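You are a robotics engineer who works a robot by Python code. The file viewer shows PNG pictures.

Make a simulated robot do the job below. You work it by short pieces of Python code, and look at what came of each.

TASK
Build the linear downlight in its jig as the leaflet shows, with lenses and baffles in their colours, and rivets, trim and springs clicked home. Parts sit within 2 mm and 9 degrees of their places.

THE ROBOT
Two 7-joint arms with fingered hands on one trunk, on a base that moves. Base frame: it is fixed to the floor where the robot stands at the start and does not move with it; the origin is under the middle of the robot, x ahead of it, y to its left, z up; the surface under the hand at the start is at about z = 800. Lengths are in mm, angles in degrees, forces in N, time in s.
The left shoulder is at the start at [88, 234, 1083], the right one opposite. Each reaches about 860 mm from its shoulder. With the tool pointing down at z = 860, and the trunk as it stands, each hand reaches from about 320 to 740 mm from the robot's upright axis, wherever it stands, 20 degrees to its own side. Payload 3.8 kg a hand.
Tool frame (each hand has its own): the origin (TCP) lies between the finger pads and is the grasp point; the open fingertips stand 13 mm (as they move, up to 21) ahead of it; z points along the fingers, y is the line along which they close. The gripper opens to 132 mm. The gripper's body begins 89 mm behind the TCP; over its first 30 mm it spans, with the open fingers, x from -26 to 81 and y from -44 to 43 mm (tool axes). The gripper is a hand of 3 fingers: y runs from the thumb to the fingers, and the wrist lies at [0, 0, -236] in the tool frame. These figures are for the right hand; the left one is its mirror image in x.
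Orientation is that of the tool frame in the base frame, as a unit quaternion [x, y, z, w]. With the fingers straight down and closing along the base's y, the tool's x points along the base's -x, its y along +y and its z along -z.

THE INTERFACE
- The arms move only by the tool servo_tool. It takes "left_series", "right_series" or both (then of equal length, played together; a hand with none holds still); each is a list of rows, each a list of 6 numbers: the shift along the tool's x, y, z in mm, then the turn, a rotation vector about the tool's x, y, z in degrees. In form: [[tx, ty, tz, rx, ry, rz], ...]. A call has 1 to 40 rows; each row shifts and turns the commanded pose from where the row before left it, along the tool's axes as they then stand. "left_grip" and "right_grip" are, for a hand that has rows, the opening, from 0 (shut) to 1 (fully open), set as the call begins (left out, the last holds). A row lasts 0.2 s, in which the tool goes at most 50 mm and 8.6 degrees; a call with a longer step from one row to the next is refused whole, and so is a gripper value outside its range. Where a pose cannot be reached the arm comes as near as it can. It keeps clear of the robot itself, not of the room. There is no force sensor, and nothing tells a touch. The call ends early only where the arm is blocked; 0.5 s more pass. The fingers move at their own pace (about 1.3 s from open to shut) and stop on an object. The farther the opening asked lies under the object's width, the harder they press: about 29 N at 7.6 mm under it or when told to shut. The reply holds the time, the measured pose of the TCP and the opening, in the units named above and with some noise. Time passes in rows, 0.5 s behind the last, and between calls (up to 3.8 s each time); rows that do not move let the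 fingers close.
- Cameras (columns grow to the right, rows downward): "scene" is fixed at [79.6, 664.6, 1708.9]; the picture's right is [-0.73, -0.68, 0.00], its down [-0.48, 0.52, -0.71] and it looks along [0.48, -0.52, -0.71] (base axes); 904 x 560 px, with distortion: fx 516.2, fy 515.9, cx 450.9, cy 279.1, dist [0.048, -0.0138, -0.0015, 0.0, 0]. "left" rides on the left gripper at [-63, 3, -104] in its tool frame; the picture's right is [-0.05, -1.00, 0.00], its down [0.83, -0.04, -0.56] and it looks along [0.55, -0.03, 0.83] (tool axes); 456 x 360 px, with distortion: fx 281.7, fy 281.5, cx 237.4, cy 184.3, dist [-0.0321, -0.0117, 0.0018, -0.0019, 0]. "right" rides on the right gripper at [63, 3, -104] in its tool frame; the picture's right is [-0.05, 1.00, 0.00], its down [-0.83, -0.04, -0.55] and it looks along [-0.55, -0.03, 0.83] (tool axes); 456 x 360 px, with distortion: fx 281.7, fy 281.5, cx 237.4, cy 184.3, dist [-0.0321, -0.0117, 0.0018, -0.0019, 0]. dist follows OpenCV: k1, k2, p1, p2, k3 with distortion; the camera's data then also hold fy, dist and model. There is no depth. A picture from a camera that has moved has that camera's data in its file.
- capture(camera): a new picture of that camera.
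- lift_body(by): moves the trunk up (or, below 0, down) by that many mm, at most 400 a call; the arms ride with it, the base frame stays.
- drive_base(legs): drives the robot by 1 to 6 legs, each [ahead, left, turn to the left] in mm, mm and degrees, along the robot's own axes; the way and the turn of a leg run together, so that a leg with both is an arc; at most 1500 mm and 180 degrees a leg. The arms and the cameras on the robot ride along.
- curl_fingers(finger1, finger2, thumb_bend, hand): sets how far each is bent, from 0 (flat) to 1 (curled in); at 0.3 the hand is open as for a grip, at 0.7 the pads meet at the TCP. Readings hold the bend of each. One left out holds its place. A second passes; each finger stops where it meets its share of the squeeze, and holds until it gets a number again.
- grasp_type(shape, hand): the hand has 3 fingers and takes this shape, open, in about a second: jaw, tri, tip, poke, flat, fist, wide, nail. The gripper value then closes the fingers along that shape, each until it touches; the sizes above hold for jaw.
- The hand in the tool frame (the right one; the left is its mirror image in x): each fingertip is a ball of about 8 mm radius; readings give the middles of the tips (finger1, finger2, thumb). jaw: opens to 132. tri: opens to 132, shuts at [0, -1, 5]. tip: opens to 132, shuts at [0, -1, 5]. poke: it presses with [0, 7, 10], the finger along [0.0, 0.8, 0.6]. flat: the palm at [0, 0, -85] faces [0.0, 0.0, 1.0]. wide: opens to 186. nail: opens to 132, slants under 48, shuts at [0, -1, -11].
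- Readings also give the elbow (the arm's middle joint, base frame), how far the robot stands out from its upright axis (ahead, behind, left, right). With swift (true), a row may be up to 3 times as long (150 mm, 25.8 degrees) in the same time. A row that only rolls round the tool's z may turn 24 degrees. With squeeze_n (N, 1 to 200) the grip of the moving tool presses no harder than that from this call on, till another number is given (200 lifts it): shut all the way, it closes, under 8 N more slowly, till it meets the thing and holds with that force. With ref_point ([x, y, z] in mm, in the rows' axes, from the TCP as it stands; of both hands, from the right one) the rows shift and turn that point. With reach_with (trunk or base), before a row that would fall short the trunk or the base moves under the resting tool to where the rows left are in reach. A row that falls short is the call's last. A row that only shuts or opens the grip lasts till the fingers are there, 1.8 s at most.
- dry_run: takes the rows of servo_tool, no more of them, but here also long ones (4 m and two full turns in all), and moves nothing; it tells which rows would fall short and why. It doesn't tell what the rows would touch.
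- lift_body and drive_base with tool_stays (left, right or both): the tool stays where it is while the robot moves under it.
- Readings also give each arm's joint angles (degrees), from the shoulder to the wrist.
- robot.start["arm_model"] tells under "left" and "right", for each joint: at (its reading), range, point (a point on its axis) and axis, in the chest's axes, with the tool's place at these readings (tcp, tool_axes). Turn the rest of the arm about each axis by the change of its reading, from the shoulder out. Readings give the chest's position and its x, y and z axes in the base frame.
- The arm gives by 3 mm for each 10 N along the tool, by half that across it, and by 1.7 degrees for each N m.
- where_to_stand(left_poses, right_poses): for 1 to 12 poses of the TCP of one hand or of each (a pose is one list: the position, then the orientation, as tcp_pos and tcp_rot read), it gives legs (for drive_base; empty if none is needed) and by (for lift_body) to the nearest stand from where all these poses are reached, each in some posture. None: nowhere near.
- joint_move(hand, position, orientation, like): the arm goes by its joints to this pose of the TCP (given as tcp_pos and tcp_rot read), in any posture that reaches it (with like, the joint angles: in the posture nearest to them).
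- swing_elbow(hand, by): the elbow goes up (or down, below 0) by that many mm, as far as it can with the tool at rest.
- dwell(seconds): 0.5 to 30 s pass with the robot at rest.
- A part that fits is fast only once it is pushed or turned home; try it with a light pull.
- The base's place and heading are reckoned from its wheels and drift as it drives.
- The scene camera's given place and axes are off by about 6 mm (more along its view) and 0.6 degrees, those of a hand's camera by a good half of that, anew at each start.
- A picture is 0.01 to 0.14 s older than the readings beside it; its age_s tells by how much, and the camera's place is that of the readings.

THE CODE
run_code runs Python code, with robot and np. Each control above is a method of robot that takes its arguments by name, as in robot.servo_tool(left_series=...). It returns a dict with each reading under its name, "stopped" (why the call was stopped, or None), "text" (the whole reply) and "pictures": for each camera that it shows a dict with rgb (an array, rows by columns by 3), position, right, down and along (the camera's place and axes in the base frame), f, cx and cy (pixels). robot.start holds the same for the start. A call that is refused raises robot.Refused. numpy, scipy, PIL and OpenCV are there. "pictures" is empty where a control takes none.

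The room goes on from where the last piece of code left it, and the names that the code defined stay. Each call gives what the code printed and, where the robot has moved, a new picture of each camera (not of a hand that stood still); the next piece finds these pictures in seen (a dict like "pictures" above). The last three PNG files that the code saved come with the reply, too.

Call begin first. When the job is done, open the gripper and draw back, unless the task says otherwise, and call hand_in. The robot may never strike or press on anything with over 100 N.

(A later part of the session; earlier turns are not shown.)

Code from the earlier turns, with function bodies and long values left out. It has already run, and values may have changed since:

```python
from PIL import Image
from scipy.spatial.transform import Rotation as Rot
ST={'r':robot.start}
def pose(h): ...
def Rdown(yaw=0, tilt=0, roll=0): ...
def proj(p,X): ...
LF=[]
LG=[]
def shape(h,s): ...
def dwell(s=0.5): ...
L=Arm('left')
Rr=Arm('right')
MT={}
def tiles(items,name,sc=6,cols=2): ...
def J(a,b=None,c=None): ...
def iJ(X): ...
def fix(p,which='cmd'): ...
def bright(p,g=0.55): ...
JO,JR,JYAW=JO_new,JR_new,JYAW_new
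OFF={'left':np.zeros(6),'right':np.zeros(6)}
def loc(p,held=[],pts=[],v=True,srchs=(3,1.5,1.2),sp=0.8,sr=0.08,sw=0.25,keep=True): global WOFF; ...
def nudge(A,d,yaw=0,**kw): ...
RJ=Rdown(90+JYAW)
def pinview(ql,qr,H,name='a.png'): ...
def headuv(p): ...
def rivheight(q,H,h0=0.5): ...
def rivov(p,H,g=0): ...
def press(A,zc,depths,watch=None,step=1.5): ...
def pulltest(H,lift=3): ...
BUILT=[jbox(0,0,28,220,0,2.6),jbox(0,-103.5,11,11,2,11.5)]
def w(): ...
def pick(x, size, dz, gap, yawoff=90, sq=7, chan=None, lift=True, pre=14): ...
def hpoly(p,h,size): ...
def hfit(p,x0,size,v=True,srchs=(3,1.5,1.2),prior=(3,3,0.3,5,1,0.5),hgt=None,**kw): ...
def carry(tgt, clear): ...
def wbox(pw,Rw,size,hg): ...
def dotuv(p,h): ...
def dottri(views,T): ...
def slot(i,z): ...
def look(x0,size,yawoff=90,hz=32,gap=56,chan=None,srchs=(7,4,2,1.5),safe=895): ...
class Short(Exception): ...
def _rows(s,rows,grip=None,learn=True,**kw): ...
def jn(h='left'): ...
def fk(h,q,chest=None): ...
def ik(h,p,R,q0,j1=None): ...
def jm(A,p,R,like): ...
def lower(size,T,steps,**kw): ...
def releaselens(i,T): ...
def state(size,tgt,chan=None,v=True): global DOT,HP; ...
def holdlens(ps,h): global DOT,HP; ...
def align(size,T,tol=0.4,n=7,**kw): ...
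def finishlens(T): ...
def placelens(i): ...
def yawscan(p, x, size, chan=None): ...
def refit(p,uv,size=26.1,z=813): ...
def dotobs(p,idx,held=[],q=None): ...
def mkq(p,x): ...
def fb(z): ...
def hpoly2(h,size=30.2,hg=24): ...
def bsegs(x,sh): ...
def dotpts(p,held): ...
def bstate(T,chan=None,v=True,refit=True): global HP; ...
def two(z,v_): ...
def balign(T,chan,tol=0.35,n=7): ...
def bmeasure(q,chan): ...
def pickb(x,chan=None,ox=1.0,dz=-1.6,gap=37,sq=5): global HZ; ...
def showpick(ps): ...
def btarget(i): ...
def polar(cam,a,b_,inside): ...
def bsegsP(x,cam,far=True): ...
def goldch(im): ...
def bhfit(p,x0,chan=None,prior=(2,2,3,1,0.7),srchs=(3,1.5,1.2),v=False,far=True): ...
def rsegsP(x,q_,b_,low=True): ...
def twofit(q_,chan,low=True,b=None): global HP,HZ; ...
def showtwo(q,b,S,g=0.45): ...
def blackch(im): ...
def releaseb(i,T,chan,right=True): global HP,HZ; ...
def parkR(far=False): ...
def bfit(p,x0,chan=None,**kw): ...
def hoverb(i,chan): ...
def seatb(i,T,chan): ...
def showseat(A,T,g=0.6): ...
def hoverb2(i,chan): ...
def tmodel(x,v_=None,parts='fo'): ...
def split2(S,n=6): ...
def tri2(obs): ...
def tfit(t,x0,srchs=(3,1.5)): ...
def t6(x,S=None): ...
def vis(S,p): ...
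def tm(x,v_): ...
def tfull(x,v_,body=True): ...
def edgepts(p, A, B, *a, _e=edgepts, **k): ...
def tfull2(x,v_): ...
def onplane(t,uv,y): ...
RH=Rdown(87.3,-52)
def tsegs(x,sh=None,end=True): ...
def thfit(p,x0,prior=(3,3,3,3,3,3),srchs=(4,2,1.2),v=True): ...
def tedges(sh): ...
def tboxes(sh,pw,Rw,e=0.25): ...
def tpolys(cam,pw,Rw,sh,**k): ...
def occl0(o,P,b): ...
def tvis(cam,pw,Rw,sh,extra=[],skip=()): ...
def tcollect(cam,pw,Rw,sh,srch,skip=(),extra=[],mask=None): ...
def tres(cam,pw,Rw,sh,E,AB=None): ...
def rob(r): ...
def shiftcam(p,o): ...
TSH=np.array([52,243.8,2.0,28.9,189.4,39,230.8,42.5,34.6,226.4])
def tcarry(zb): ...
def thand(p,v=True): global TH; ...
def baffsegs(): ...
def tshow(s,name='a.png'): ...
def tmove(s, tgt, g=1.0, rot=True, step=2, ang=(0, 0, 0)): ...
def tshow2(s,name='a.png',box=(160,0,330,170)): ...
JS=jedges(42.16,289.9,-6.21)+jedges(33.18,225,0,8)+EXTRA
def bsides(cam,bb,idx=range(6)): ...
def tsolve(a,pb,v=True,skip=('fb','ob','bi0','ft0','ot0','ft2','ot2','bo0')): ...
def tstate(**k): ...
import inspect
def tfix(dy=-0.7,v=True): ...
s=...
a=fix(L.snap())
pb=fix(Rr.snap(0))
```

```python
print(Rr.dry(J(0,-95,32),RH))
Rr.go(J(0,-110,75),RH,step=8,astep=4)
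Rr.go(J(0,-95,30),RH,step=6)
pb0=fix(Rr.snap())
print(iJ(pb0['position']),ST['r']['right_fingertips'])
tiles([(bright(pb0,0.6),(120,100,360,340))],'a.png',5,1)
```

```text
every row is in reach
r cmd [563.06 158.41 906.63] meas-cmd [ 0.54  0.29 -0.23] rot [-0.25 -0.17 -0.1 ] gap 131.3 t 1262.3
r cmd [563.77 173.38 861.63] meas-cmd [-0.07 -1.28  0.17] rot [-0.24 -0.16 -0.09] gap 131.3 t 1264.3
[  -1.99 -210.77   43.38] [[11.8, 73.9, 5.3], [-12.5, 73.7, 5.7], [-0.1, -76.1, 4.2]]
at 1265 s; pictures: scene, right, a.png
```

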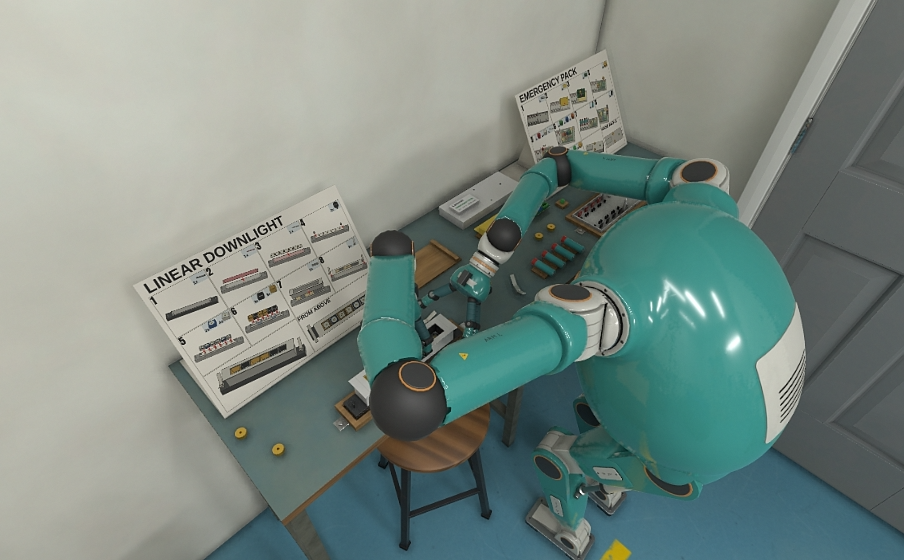

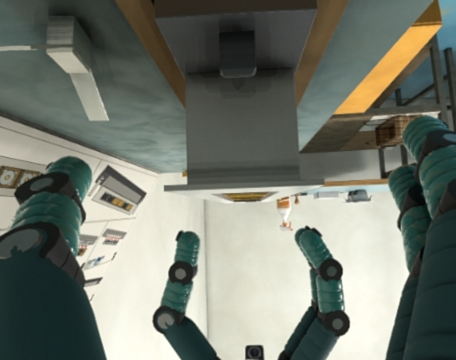

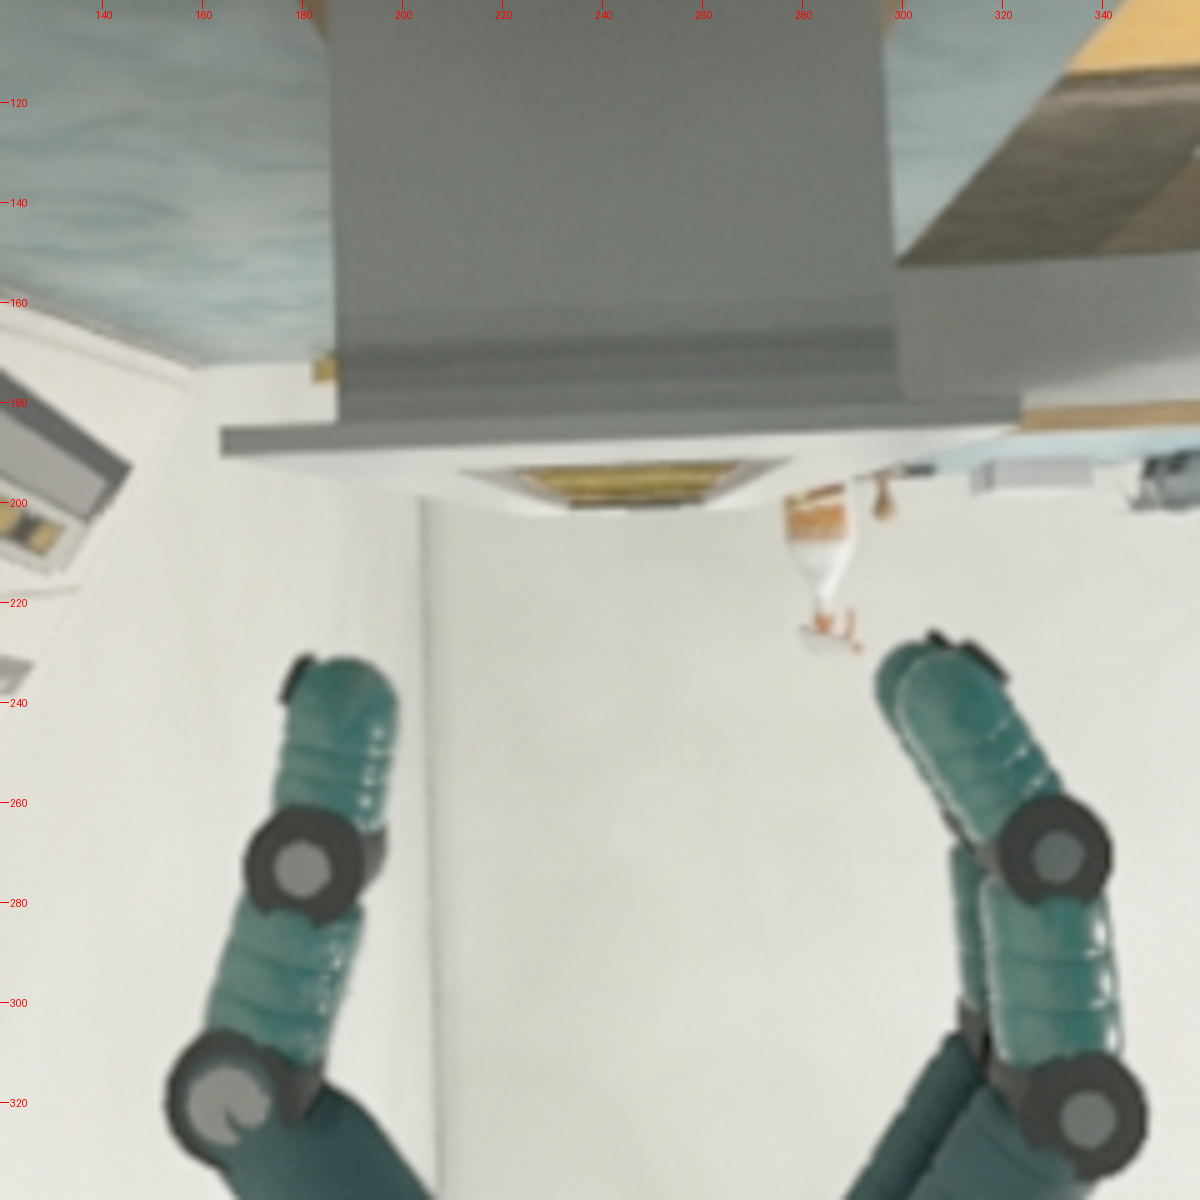

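```python
def edgerow(p,u0,u1,v0,v1,sgn=1):
    g=p['rgb'].astype(float).mean(2)[v0:v1,u0:u1].mean(1);d=np.diff(g)*sgn;i=int(np.argmax(d));lo,hi=max(i-2,0),min(i+3,len(d))
    w=np.clip(d[lo:hi],0,None);return v0+0.5+float((w*np.arange(lo,hi)).sum()/w.sum())
def tw():
    p=Rr.snap(0);o=(edgerow(p,170,200,184,196),edgerow(p,305,320,182,192),edgerow(p,205,215,196,206) ,edgerow(p,190,215,66,82),edgerow(p,170,200,8,24,1))
    print('    flange/far/foot/base rows',np.round(o,2));return p
L.grip(23,5)
pz=tw()
ZF=J(0,0,36.3)[2]+13.0
L.go([J(0,0,0)[0]-0.3,J(0,0,0)[1]+0.5,ZF+6],RJ,step=4)
pz=tw()
o=press(L,ZF,[-2,1,4,7],tw)
tiles([(bright(pz,0.5),(150,0,340,280)),(bright(o[-1],0.5),(150,0,340,280))],'a.png',4,2)
```

```text
gap 23.0 [[-11.7, 19.4, 4.3], [11.8, 19.2, 4.3], [0.7, -20.4, 3.7]]
    flange/far/foot/base rows [189.86 184.77 196.5   77.41  15.72]
l cmd [567.98 268.8  887.05] meas-cmd [-1.18  0.3   1.25] rot [-0.    0.31  0.02] gap 23.0 t 1268.3
    flange/far/foot/base rows [189.88 184.77 200.67  77.38  15.7 ]
depth -2 cmd z 882.9 meas-cmd [-0.28 -0.    0.96] ~N 3 tips [[-11.6, 20.1, 5.4], [11.8, 19.2, 4.3], [0.7, -20.4, 3.7]] None
    flange/far/foot/base rows [189.92 184.8  200.06  77.46  15.75]
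depth 1 cmd z 879.9 meas-cmd [ 0.52 -0.3   3.16] ~N 11 tips [[-12.1, 19.0, 5.4], [11.8, 19.2, 4.3], [0.6, -19.6, 3.9]] None
code201:3: RuntimeWarning: invalid value encountered in scalar divide
  w=np.clip(d[lo:hi],0,None);return v0+0.5+float((w*np.arange(lo,hi)).sum()/w.sum())
    flange/far/foot/base rows [189.77 184.61    nan  77.5   15.96]
depth 4 cmd z 876.9 meas-cmd [ 0.92 -0.3   6.36] ~N 21 tips [[-12.1, 19.0, 5.4], [11.8, 19.2, 4.3], [0.6, -19.6, 3.9]] None
    flange/far/foot/base rows [189.36 184.29    nan  77.47  16.23]
depth 7 cmd z 873.9 meas-cmd [ 0.92 -0.3   8.76] ~N 29 tips [[-12.2, 19.5, 5.5], [11.7, 18.6, 5.0], [0.6, -19.6, 3.9]] None
    flange/far/foot/base rows [188.94 183.83    nan  77.47  16.34]
at 1274 s; pictures: scene, left, a.png
```

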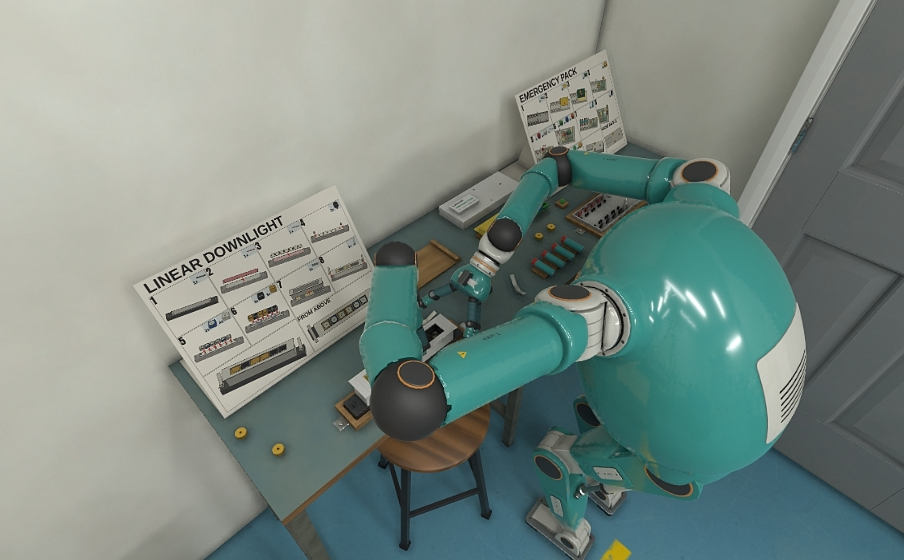

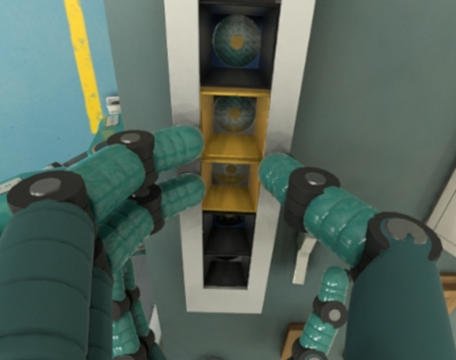

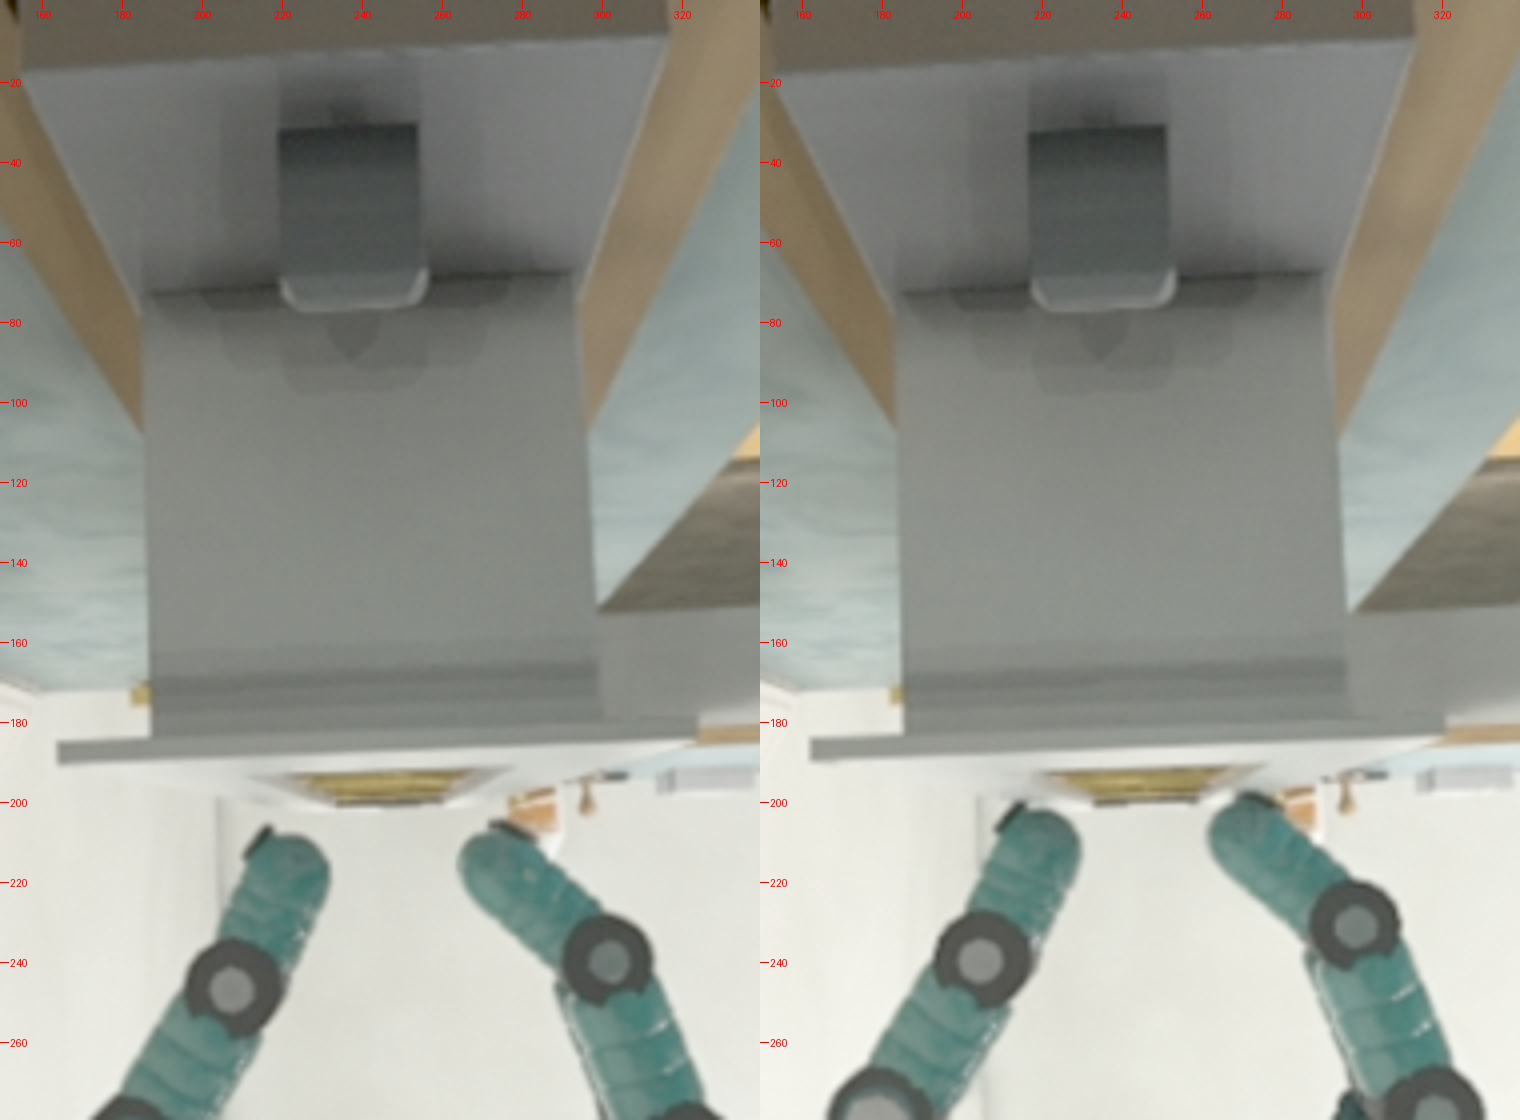

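```python
def tw():
    p=Rr.snap(0);o=(edgerow(p,170,200,182,196),edgerow(p,300,316,178,192),edgerow(p,170,200,8,24,1))
    print('    flange a, b, base rows',np.round(o,2),'a-base',round(o[0]-o[2],2));return p
o=press(L,ZF,[9,11,13],tw)
o2=press(L,ZF,[6,0,-6],tw,step=2)
tiles([(bright(pz,0.5),(150,0,340,280)),(bright(o2[-1],0.5),(150,0,340,280))],'a.png',4,2)
```

```text
depth 9 cmd z 871.9 meas-cmd [-2.08 -0.1   9.46] ~N 32 tips [[-12.0, 16.5, 3.8], [12.1, 16.5, 3.7], [-0.1, -15.4, 2.6]] None
    flange a, b, base rows [187.72 182.93  14.66] a-base 173.06
depth 11 cmd z 869.9 meas-cmd [-0.28 -0.2  12.86] ~N 43 tips [[-12.1, 18.7, 5.0], [11.4, 17.8, 4.5], [-0.1, -21.5, 4.1]] None
    flange a, b, base rows [188.   183.17  15.63] a-base 172.37
depth 13 cmd z 867.9 meas-cmd [ 2.52 -1.1  15.26] ~N 51 tips [[-12.6, 19.9, 4.9], [11.6, 20.2, 5.3], [0.1, -20.5, 3.7]] None
    flange a, b, base rows [187.67 182.84  15.49] a-base 172.18
depth 6 cmd z 874.9 meas-cmd [ 1.32 -0.8   8.56] ~N 29 tips [[-11.8, 21.3, 6.2], [11.6, 20.7, 5.9], [0.0, -21.7, 5.1]] None
    flange a, b, base rows [188.46 183.23  14.95] a-base 173.51
depth 0 cmd z 880.9 meas-cmd [1.32 0.6  3.96] ~N 13 tips [[-12.1, 20.3, 4.7], [12.2, 22.2, 5.5], [0.5, -21.3, 4.1]] None
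    flange a, b, base rows [191.56 184.08  17.2 ] a-base 174.37
depth -6 cmd z 886.9 meas-cmd [0.22 0.6  1.06] ~N 4 tips [[-12.1, 20.3, 4.7], [11.9, 19.1, 4.8], [-0.6, -20.3, 4.3]] None
    flange a, b, base rows [189.5  184.62  14.84] a-base 174.66
at 1283 s; pictures: scene, left, a.png
```

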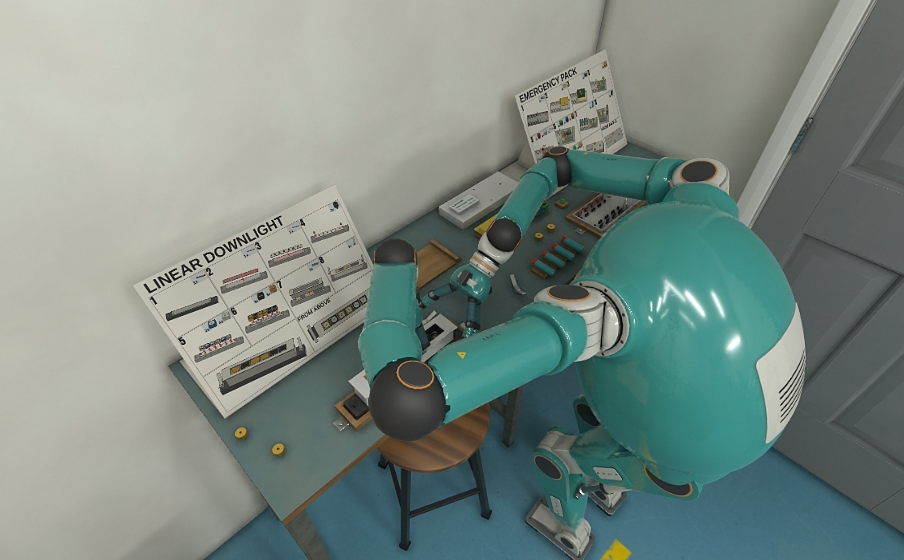

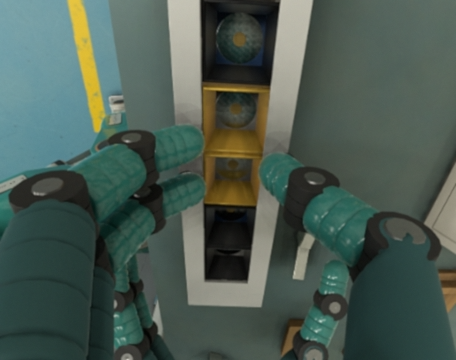

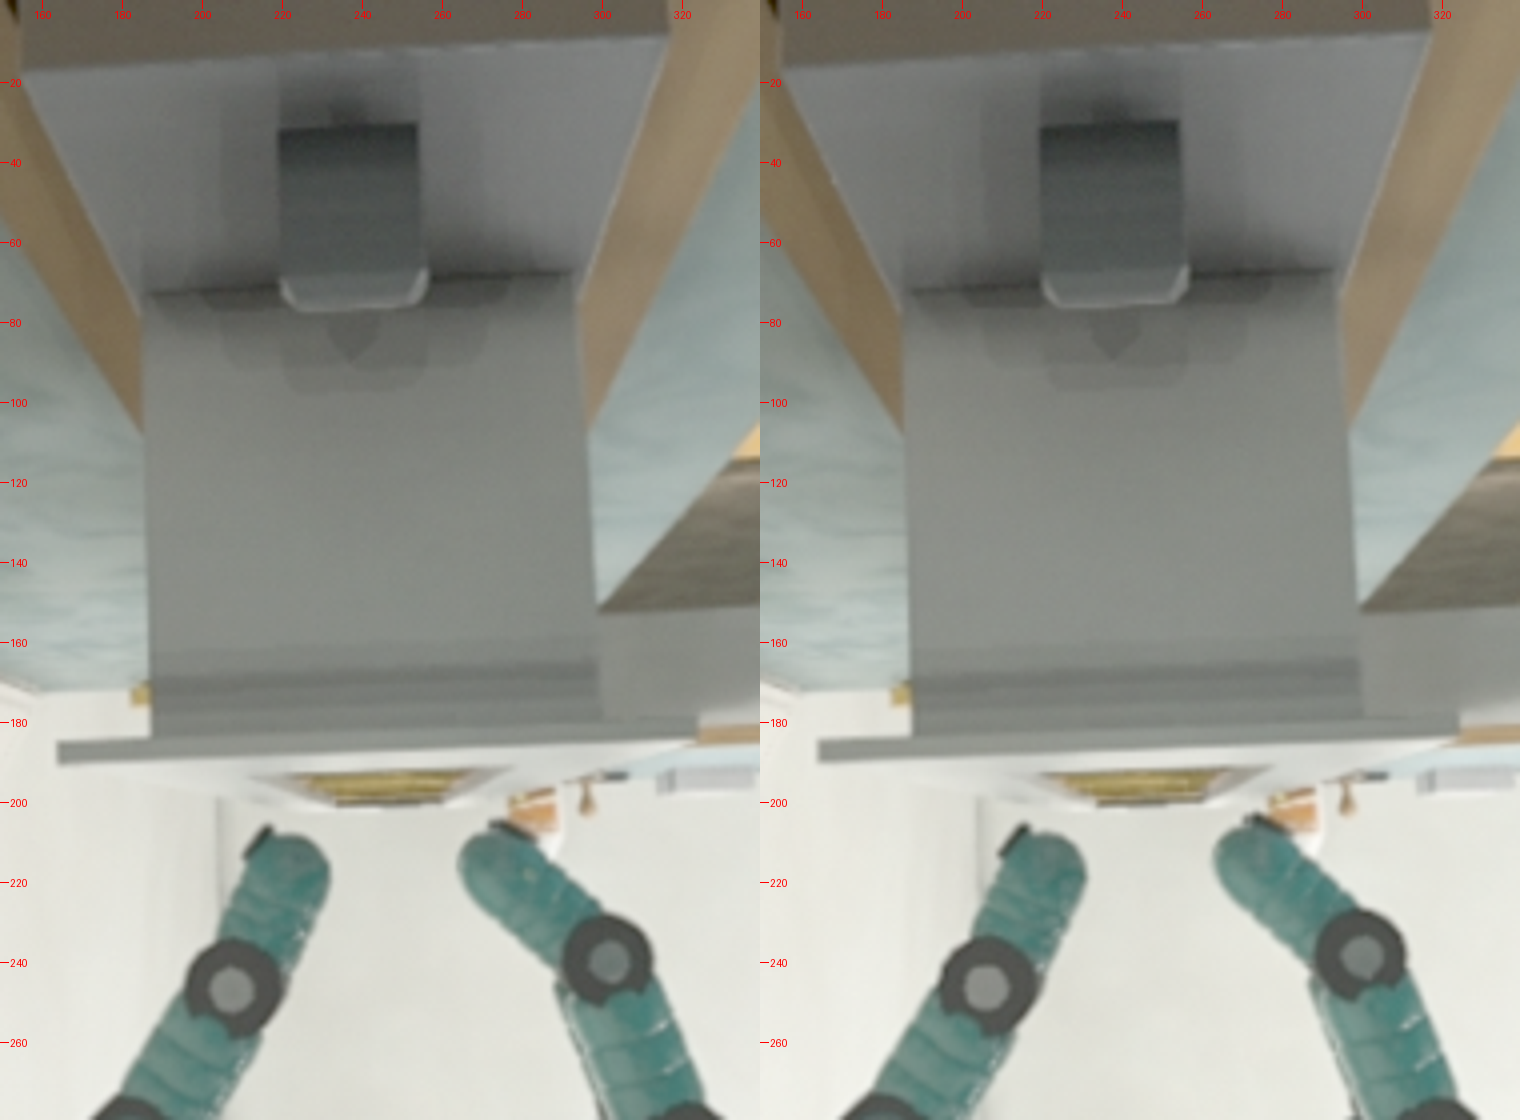

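```python
nudge(L,[0,0,8],step=3)
L.grip(72,5)
L.go(J(-0.3,1.0,30),RJ,step=5);L.go(J(-0.3,1.0,14),RJ,step=3)
L.grip(46,3);L.grip(0,6,squeeze_n=12)
def tw():
    p=Rr.snap(0);o=(edgerow(p,170,200,182,204),edgerow(p,300,316,178,202),edgerow(p,224,250,24,44,-1))
    print('    flange a, b, tab foot rows',np.round(o,2),'a-tab',round(o[0]-o[2],2),'meas-cmd',pose('left')[0]-L.p);return p
p0=tw();ps=[]
for k in range(3):
    nudge(L,[0,0,1.2],step=0.6);dwell(0.5);ps.append(tw())
tiles([(bright(p0,0.5),(140,0,340,220)),(bright(ps[-1],0.5),(140,0,340,220))],'a.png',4,2)
```

```text
gap 70.9 [[-11.5, 43.1, 5.7], [12.0, 44.0, 5.8], [-0.7, -45.3, 4.2]]
l cmd [568.07 269.32 861.67] meas-cmd [-0.67  0.28  0.03] rot [0.   0.16 0.02] gap 70.9 t 1287.8
l cmd [568.08 269.29 845.57] meas-cmd [-0.38 -0.19 -1.37] rot [0.01 0.16 0.02] gap 70.9 t 1289.5
gap 46.7 [[-12.6, 29.9, 4.9], [12.0, 30.6, 5.2], [-0.2, -32.3, 4.7]]
gap 35.7 [[-12.2, 25.1, 4.1], [11.7, 24.0, 5.5], [-0.6, -26.4, 3.6]]
    flange a, b, tab foot rows [189.91 185.01  30.39] a-tab 159.52 meas-cmd [-0.28 -0.29 -1.57]
    flange a, b, tab foot rows [189.88 185.    30.26] a-tab 159.62 meas-cmd [-0.28 -0.19 -2.47]
    flange a, b, tab foot rows [189.97 185.11  30.36] a-tab 159.61 meas-cmd [-0.18 -0.09 -3.37]
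    flange a, b, tab foot rows [194.93 189.29  35.71] a-tab 159.22 meas-cmd [-0.68  0.51 -1.77]
at 1297 s; pictures: scene, left, a.png
```

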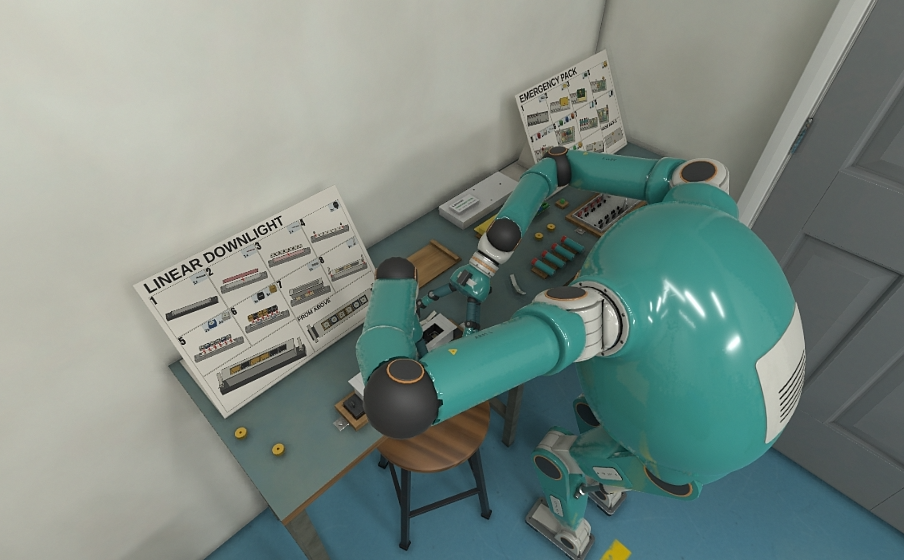

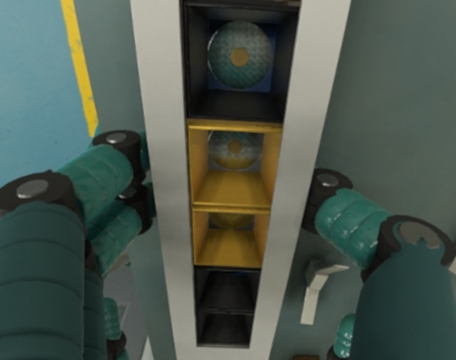

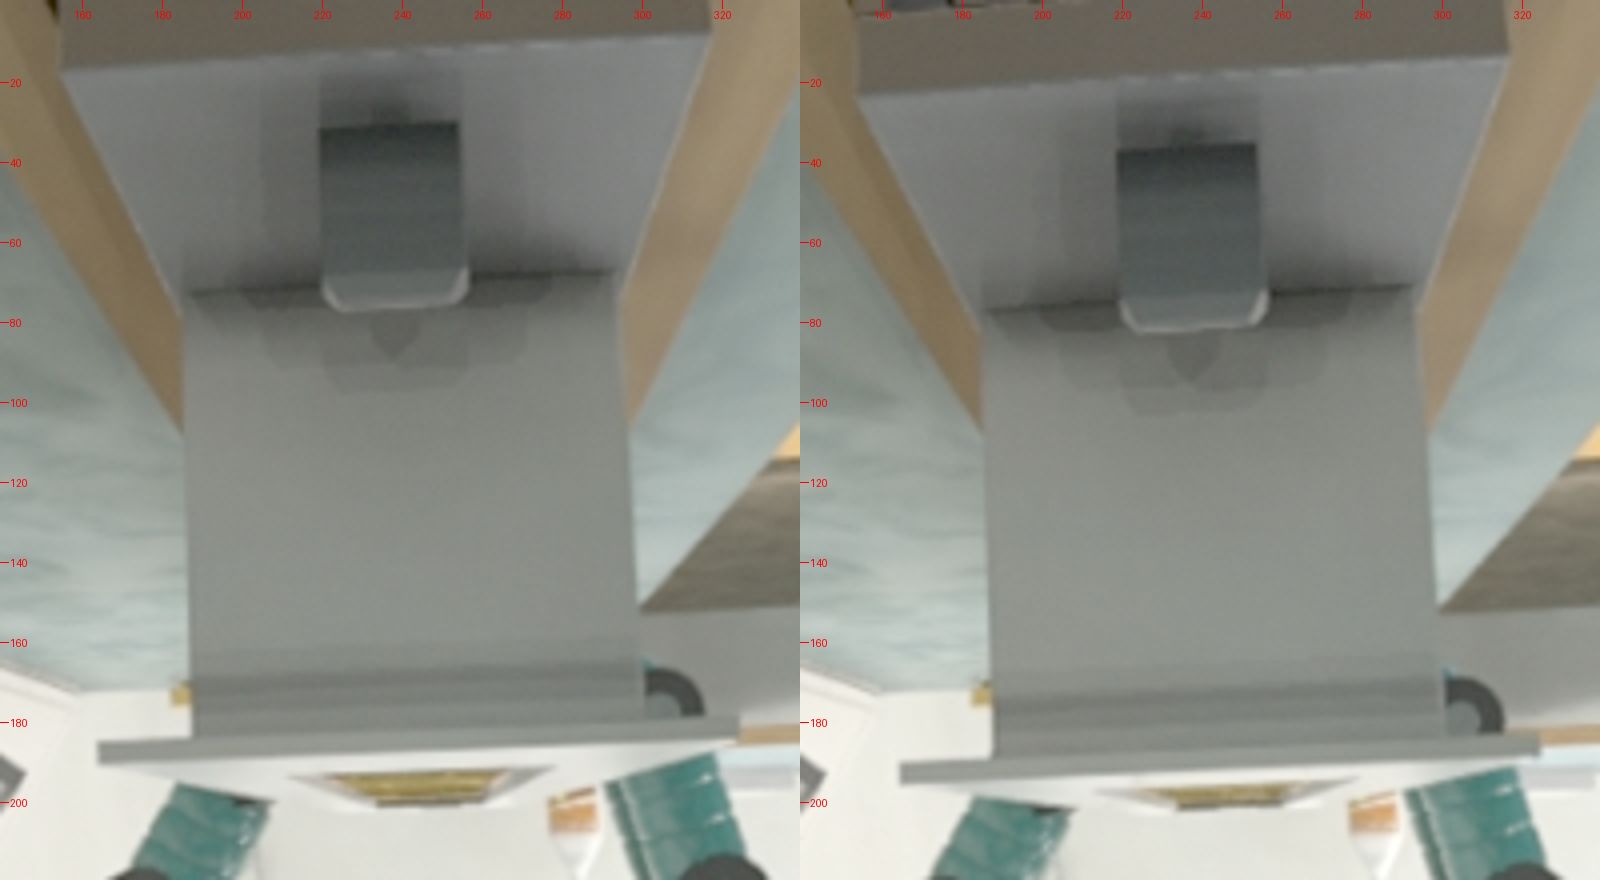

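```python
for k in range(4):
    nudge(L,[0,0,-1.0],step=0.5);dwell(0.5);p1=tw()
L.grip(46,3);L.grip(72,4)
p1=tw()
nudge(L,[0,0,70],step=6)
p1=tw()
pR1=fix(p1)
tiles([(bright(p0,0.5),(140,0,340,220)),(bright(p1,0.5),(140,0,340,220))],'a.png',4,2)
```

```text
flange a, b, tab foot rows [194.73 189.18  35.54] a-tab 159.19 meas-cmd [-0.78  0.51 -0.77]
    flange a, b, tab foot rows [190.5  185.51  31.22] a-tab 159.28 meas-cmd [ 0.82  0.31 -0.47]
    flange a, b, tab foot rows [190.31 185.36  31.3 ] a-tab 159.01 meas-cmd [0.82 0.41 0.23]
    flange a, b, tab foot rows [190.14 185.17  31.12] a-tab 159.02 meas-cmd [0.82 0.41 1.23]
gap 44.8 [[-12.0, 31.1, 5.5], [11.6, 31.4, 5.3], [0.0, -31.6, 4.1]]
gap 71.3 [[-11.9, 43.6, 5.0], [12.4, 42.6, 5.5], [-0.1, -45.9, 4.7]]
    flange a, b, tab foot rows [189.84 185.1   31.11] a-tab 158.74 meas-cmd [-0.48  0.21 -0.17]
    flange a, b, tab foot rows [189.93 185.09  31.02] a-tab 158.91 meas-cmd [-1.58 -1.09  0.13]
at 1307 s; pictures: scene, left, a.png
```

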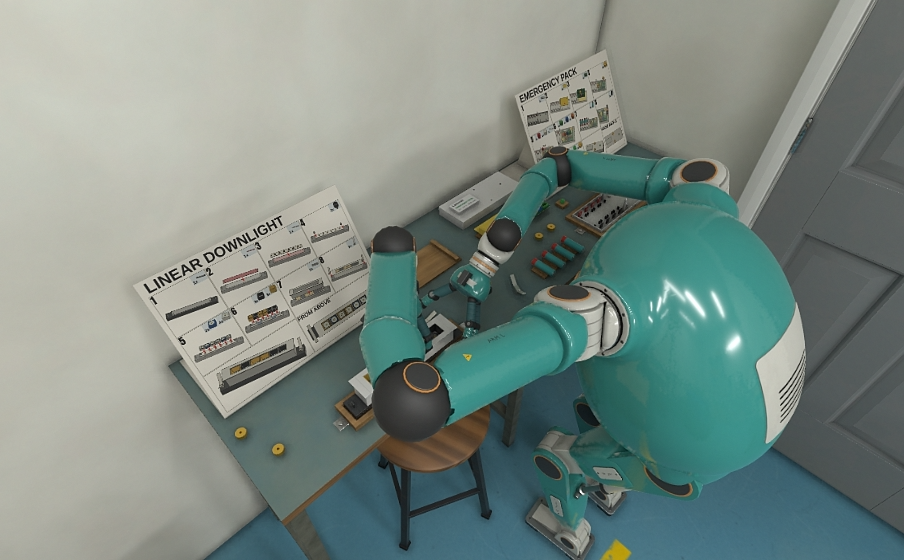

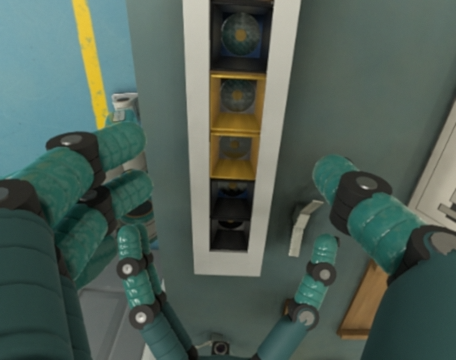

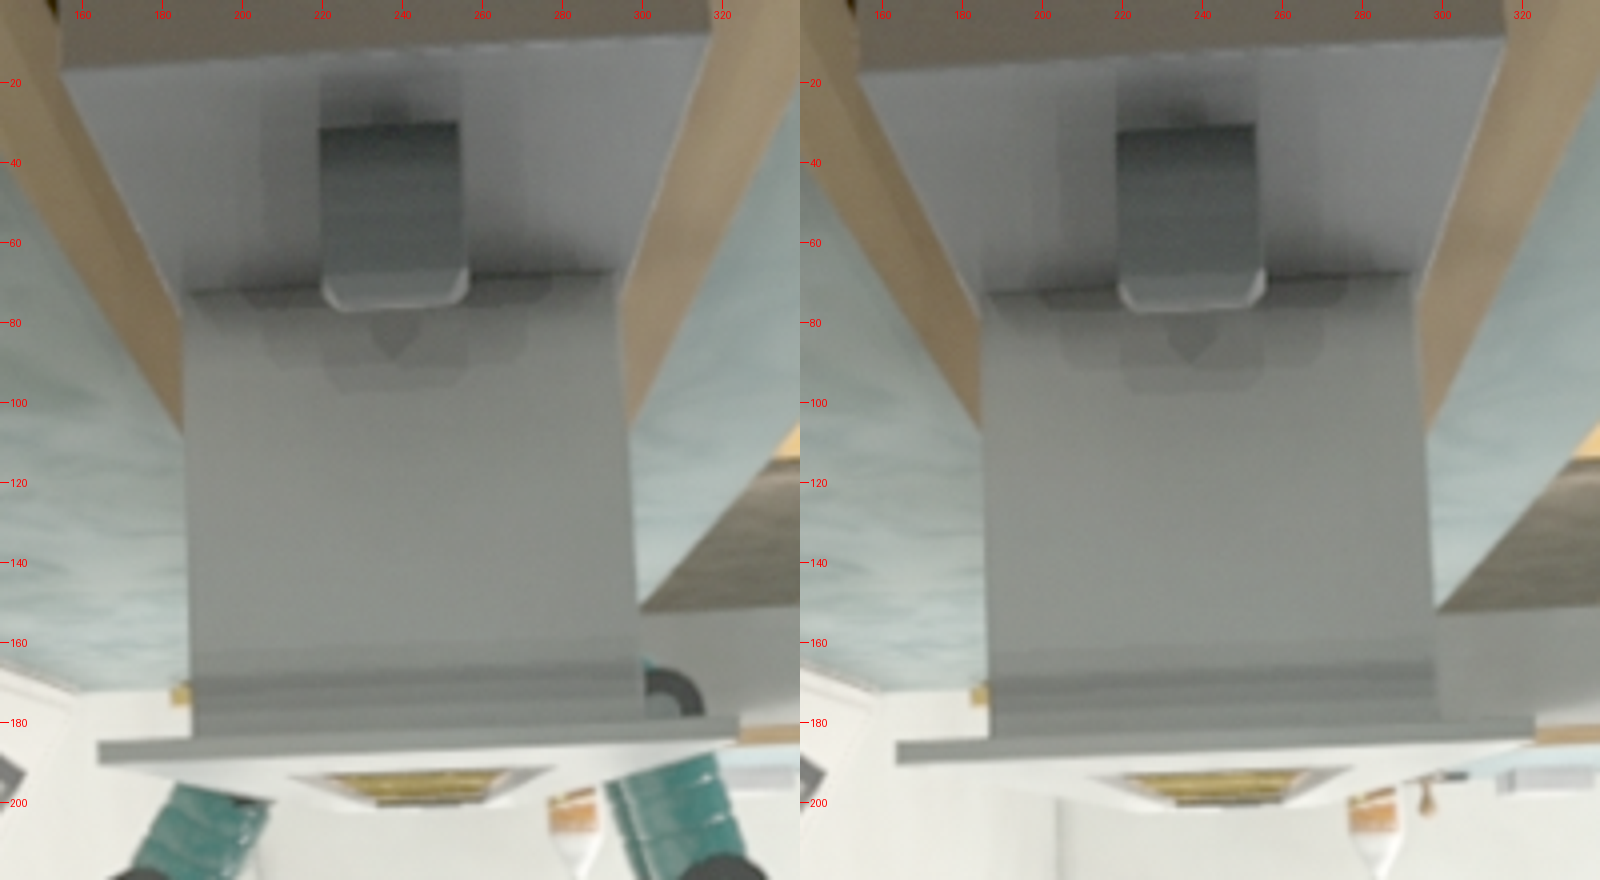

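```python
import os
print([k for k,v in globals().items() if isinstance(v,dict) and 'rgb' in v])
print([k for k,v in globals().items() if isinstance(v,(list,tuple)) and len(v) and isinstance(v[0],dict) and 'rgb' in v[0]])
print(os.getcwd(),os.listdir('.')[:80])
print(OFF,MT,len(BUILT),len(JS))
```

```text
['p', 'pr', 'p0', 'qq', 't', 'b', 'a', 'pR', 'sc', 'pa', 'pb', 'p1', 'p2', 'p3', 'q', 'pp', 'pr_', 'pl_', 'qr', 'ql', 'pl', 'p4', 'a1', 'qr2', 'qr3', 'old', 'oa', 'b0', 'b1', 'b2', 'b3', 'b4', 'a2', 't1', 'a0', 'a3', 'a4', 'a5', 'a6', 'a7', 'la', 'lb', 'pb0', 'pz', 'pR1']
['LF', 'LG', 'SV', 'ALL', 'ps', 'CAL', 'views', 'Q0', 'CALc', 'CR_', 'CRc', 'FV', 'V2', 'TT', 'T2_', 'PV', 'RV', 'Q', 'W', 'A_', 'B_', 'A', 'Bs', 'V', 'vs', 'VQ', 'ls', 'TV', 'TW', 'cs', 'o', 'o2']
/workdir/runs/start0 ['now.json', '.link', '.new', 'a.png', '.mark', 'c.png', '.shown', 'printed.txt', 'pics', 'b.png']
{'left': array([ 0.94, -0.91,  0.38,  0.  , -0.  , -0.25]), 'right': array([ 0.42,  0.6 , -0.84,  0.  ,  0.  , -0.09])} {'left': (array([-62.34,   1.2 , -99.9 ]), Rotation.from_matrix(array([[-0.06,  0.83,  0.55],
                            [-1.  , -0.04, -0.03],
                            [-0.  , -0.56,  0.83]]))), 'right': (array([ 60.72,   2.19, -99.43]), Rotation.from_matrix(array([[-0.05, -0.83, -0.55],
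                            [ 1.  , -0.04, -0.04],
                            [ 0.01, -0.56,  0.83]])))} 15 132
at 1307 s; pictures: none, as the robot has not moved
```

```python
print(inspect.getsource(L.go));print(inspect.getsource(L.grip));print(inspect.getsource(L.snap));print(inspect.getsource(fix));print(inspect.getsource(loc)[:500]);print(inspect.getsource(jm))
print(len(LF),len(LG))
ims=[p['rgb'] for p in LF+LG if p['rgb'].shape[0]==360][:8]
while len(ims)%4: ims.append(np.zeros_like(ims[0]))
Image.fromarray(np.vstack([np.hstack(ims[i:i+4]) for i in range(0,len(ims),4)])).save('a.png')
```

```text
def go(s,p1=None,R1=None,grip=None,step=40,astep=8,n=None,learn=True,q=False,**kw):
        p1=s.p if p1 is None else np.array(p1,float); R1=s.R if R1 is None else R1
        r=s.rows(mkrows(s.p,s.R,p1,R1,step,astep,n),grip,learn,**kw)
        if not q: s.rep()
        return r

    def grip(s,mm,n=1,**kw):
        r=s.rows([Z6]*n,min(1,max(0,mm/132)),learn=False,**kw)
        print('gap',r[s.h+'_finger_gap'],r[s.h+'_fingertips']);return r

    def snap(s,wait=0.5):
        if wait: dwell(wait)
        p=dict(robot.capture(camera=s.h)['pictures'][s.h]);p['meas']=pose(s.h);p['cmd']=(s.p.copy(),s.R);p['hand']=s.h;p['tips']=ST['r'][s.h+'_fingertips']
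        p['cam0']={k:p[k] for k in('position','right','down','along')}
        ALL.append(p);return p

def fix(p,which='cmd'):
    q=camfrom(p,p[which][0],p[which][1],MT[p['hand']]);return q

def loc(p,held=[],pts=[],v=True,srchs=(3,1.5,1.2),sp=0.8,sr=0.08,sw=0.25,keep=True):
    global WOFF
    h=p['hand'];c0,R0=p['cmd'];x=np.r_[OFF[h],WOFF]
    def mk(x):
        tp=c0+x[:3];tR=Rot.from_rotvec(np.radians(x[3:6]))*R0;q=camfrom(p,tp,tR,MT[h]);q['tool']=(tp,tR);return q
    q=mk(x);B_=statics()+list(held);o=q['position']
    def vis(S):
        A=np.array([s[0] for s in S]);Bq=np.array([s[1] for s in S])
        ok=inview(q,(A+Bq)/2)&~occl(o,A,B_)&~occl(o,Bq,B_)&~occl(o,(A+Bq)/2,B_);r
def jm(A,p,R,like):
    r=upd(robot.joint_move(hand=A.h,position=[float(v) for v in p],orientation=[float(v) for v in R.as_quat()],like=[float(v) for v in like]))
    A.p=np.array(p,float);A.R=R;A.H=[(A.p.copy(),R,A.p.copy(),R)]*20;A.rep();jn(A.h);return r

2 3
at 1307 s; pictures: a.png
```

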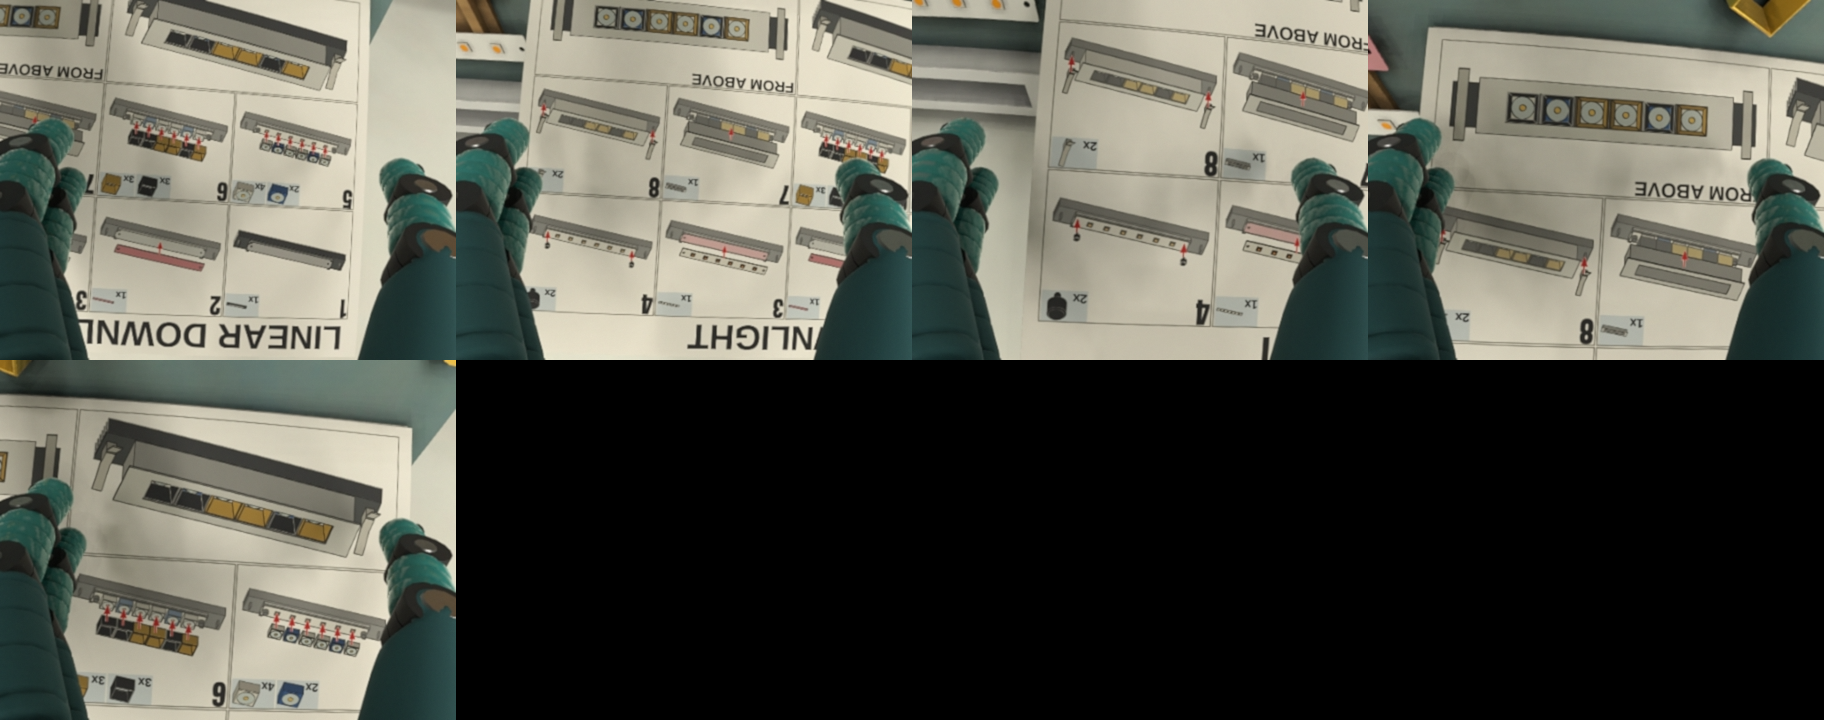

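```python
TPW=J(0,0,36.3);TRW=Rot.from_matrix(JR)
BUILT+=tboxes(TSH,TPW,TRW,0.1)
L.go(J(0,60,130),RJ,q=True)
pics_=[]
for sh in ('tip','tri','jaw'):
    shape('left',sh);print(sh)
    for g in (80,66,20):
        L.grip(g,4,squeeze_n=200)
        if g==66: pics_.append(fix(L.snap(0)))
tiles([(p,(0,0,456,360)) for p in pics_],'a.png',1,3)
```

```text
tip
gap 79.0 [[-11.5, 47.7, 6.4], [11.6, 46.6, 6.3], [0.2, -48.6, 4.6]]
gap 65.4 [[-11.7, 40.6, 4.5], [11.7, 40.6, 4.6], [0.2, -41.8, 3.5]]
gap 20.6 [[-12.4, 18.3, 5.1], [11.4, 18.4, 5.3], [0.3, -19.1, 4.3]]
tri
gap 79.1 [[-12.3, 48.6, 4.5], [12.0, 47.2, 5.1], [0.2, -49.5, 3.9]]
gap 65.3 [[-11.4, 41.6, 4.8], [11.8, 40.2, 4.8], [-0.5, -41.8, 4.0]]
gap 20.0 [[-12.3, 17.7, 5.0], [12.2, 18.2, 4.2], [0.5, -18.8, 4.6]]
jaw
gap 78.2 [[-12.2, 47.1, 5.0], [11.7, 47.2, 4.4], [-0.5, -48.2, 4.1]]
gap 65.1 [[-12.0, 40.6, 5.3], [12.5, 41.3, 4.9], [-0.5, -42.8, 4.0]]
gap 17.9 [[-12.3, 18.1, 5.2], [12.2, 17.5, 4.9], [-0.1, -18.4, 4.5]]
at 1328 s; pictures: scene, left, a.png
```

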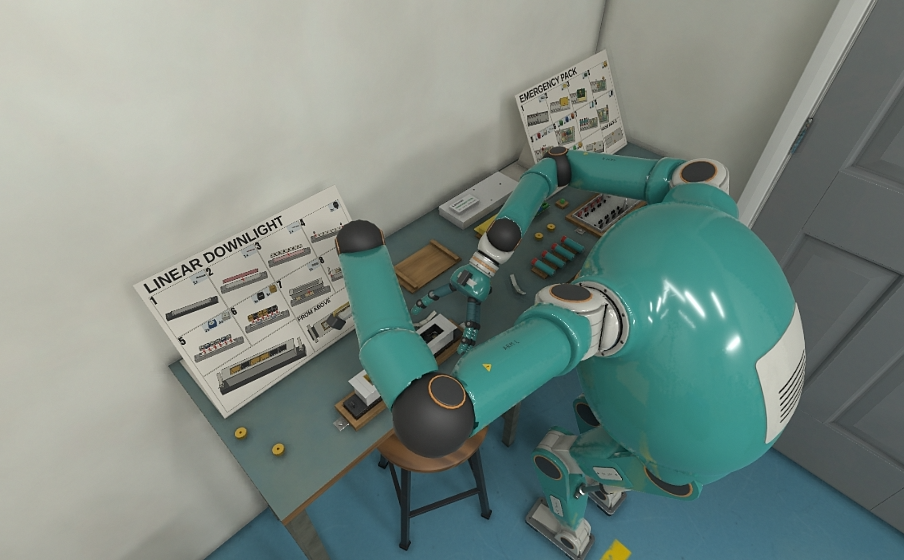

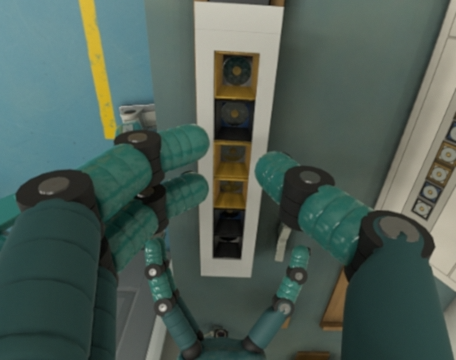

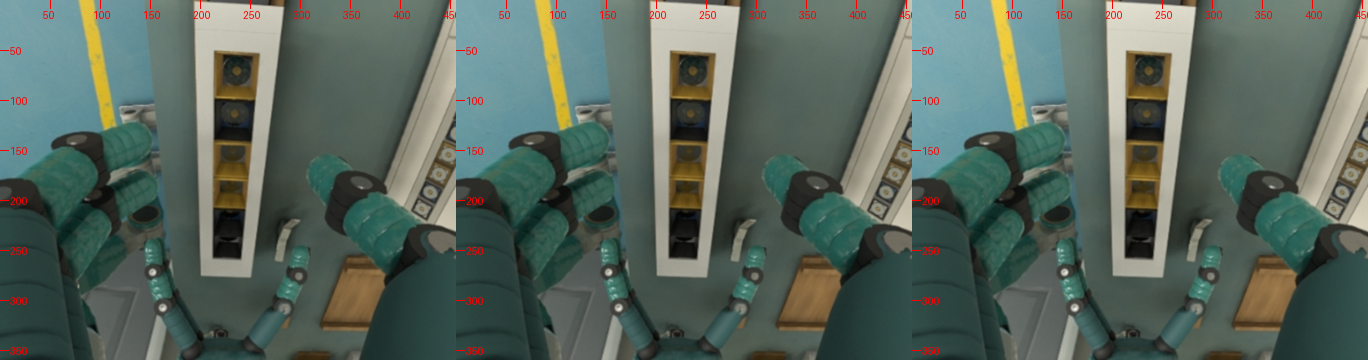

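```python
L.go(J(0,150,150),RJ,grip=1.0,q=True)
Rr.go(J(0,-110,85),RH,q=True,step=10)
SA=[]
for P_,R_ in (([631,150,900],Rdown(80,-5)),([631,140,885],Rdown(80,-35)),([640,150,890],Rdown(40,-10)),([645,155,895],Rdown(-5,-5))):
    print(Rr.dry(P_,R_))
    Rr.go(P_,R_,step=15);SA.append(fix(Rr.snap()))
def cbox(p,X,w=55):
    u=proj(p,np.array(X,float));u0=int(np.clip(u[0]-w,0,456-2*w));v0=int(np.clip(u[1]-w,0,360-2*w));return (u0,v0,u0+2*w,v0+2*w)
tiles([(p,cbox(p,[631,157,815],75)) for p in SA],'a.png',6,2)
```

```text
every row is in reach
r cmd [631.03 149.94 899.97] meas-cmd [ 0.47 -1.14 -0.17] rot [-0.    0.34  0.27] gap 131.3 t 1332.1
every row is in reach
r cmd [631.04 139.99 885.03] meas-cmd [ 0.96 -0.19  0.87] rot [ 0.24  0.17 -0.32] gap 131.2 t 1333.8
every row is in reach
r cmd [640.01 150.02 890.04] meas-cmd [0.49 0.18 1.06] rot [0.09 0.14 0.05] gap 131.2 t 1335.8
every row is in reach
r cmd [645.04 154.94 894.98] meas-cmd [ 1.56 -0.04  0.22] rot [-0.23  0.08 -0.17] gap 131.2 t 1338.0
at 1339 s; pictures: scene, right, left, a.png
```

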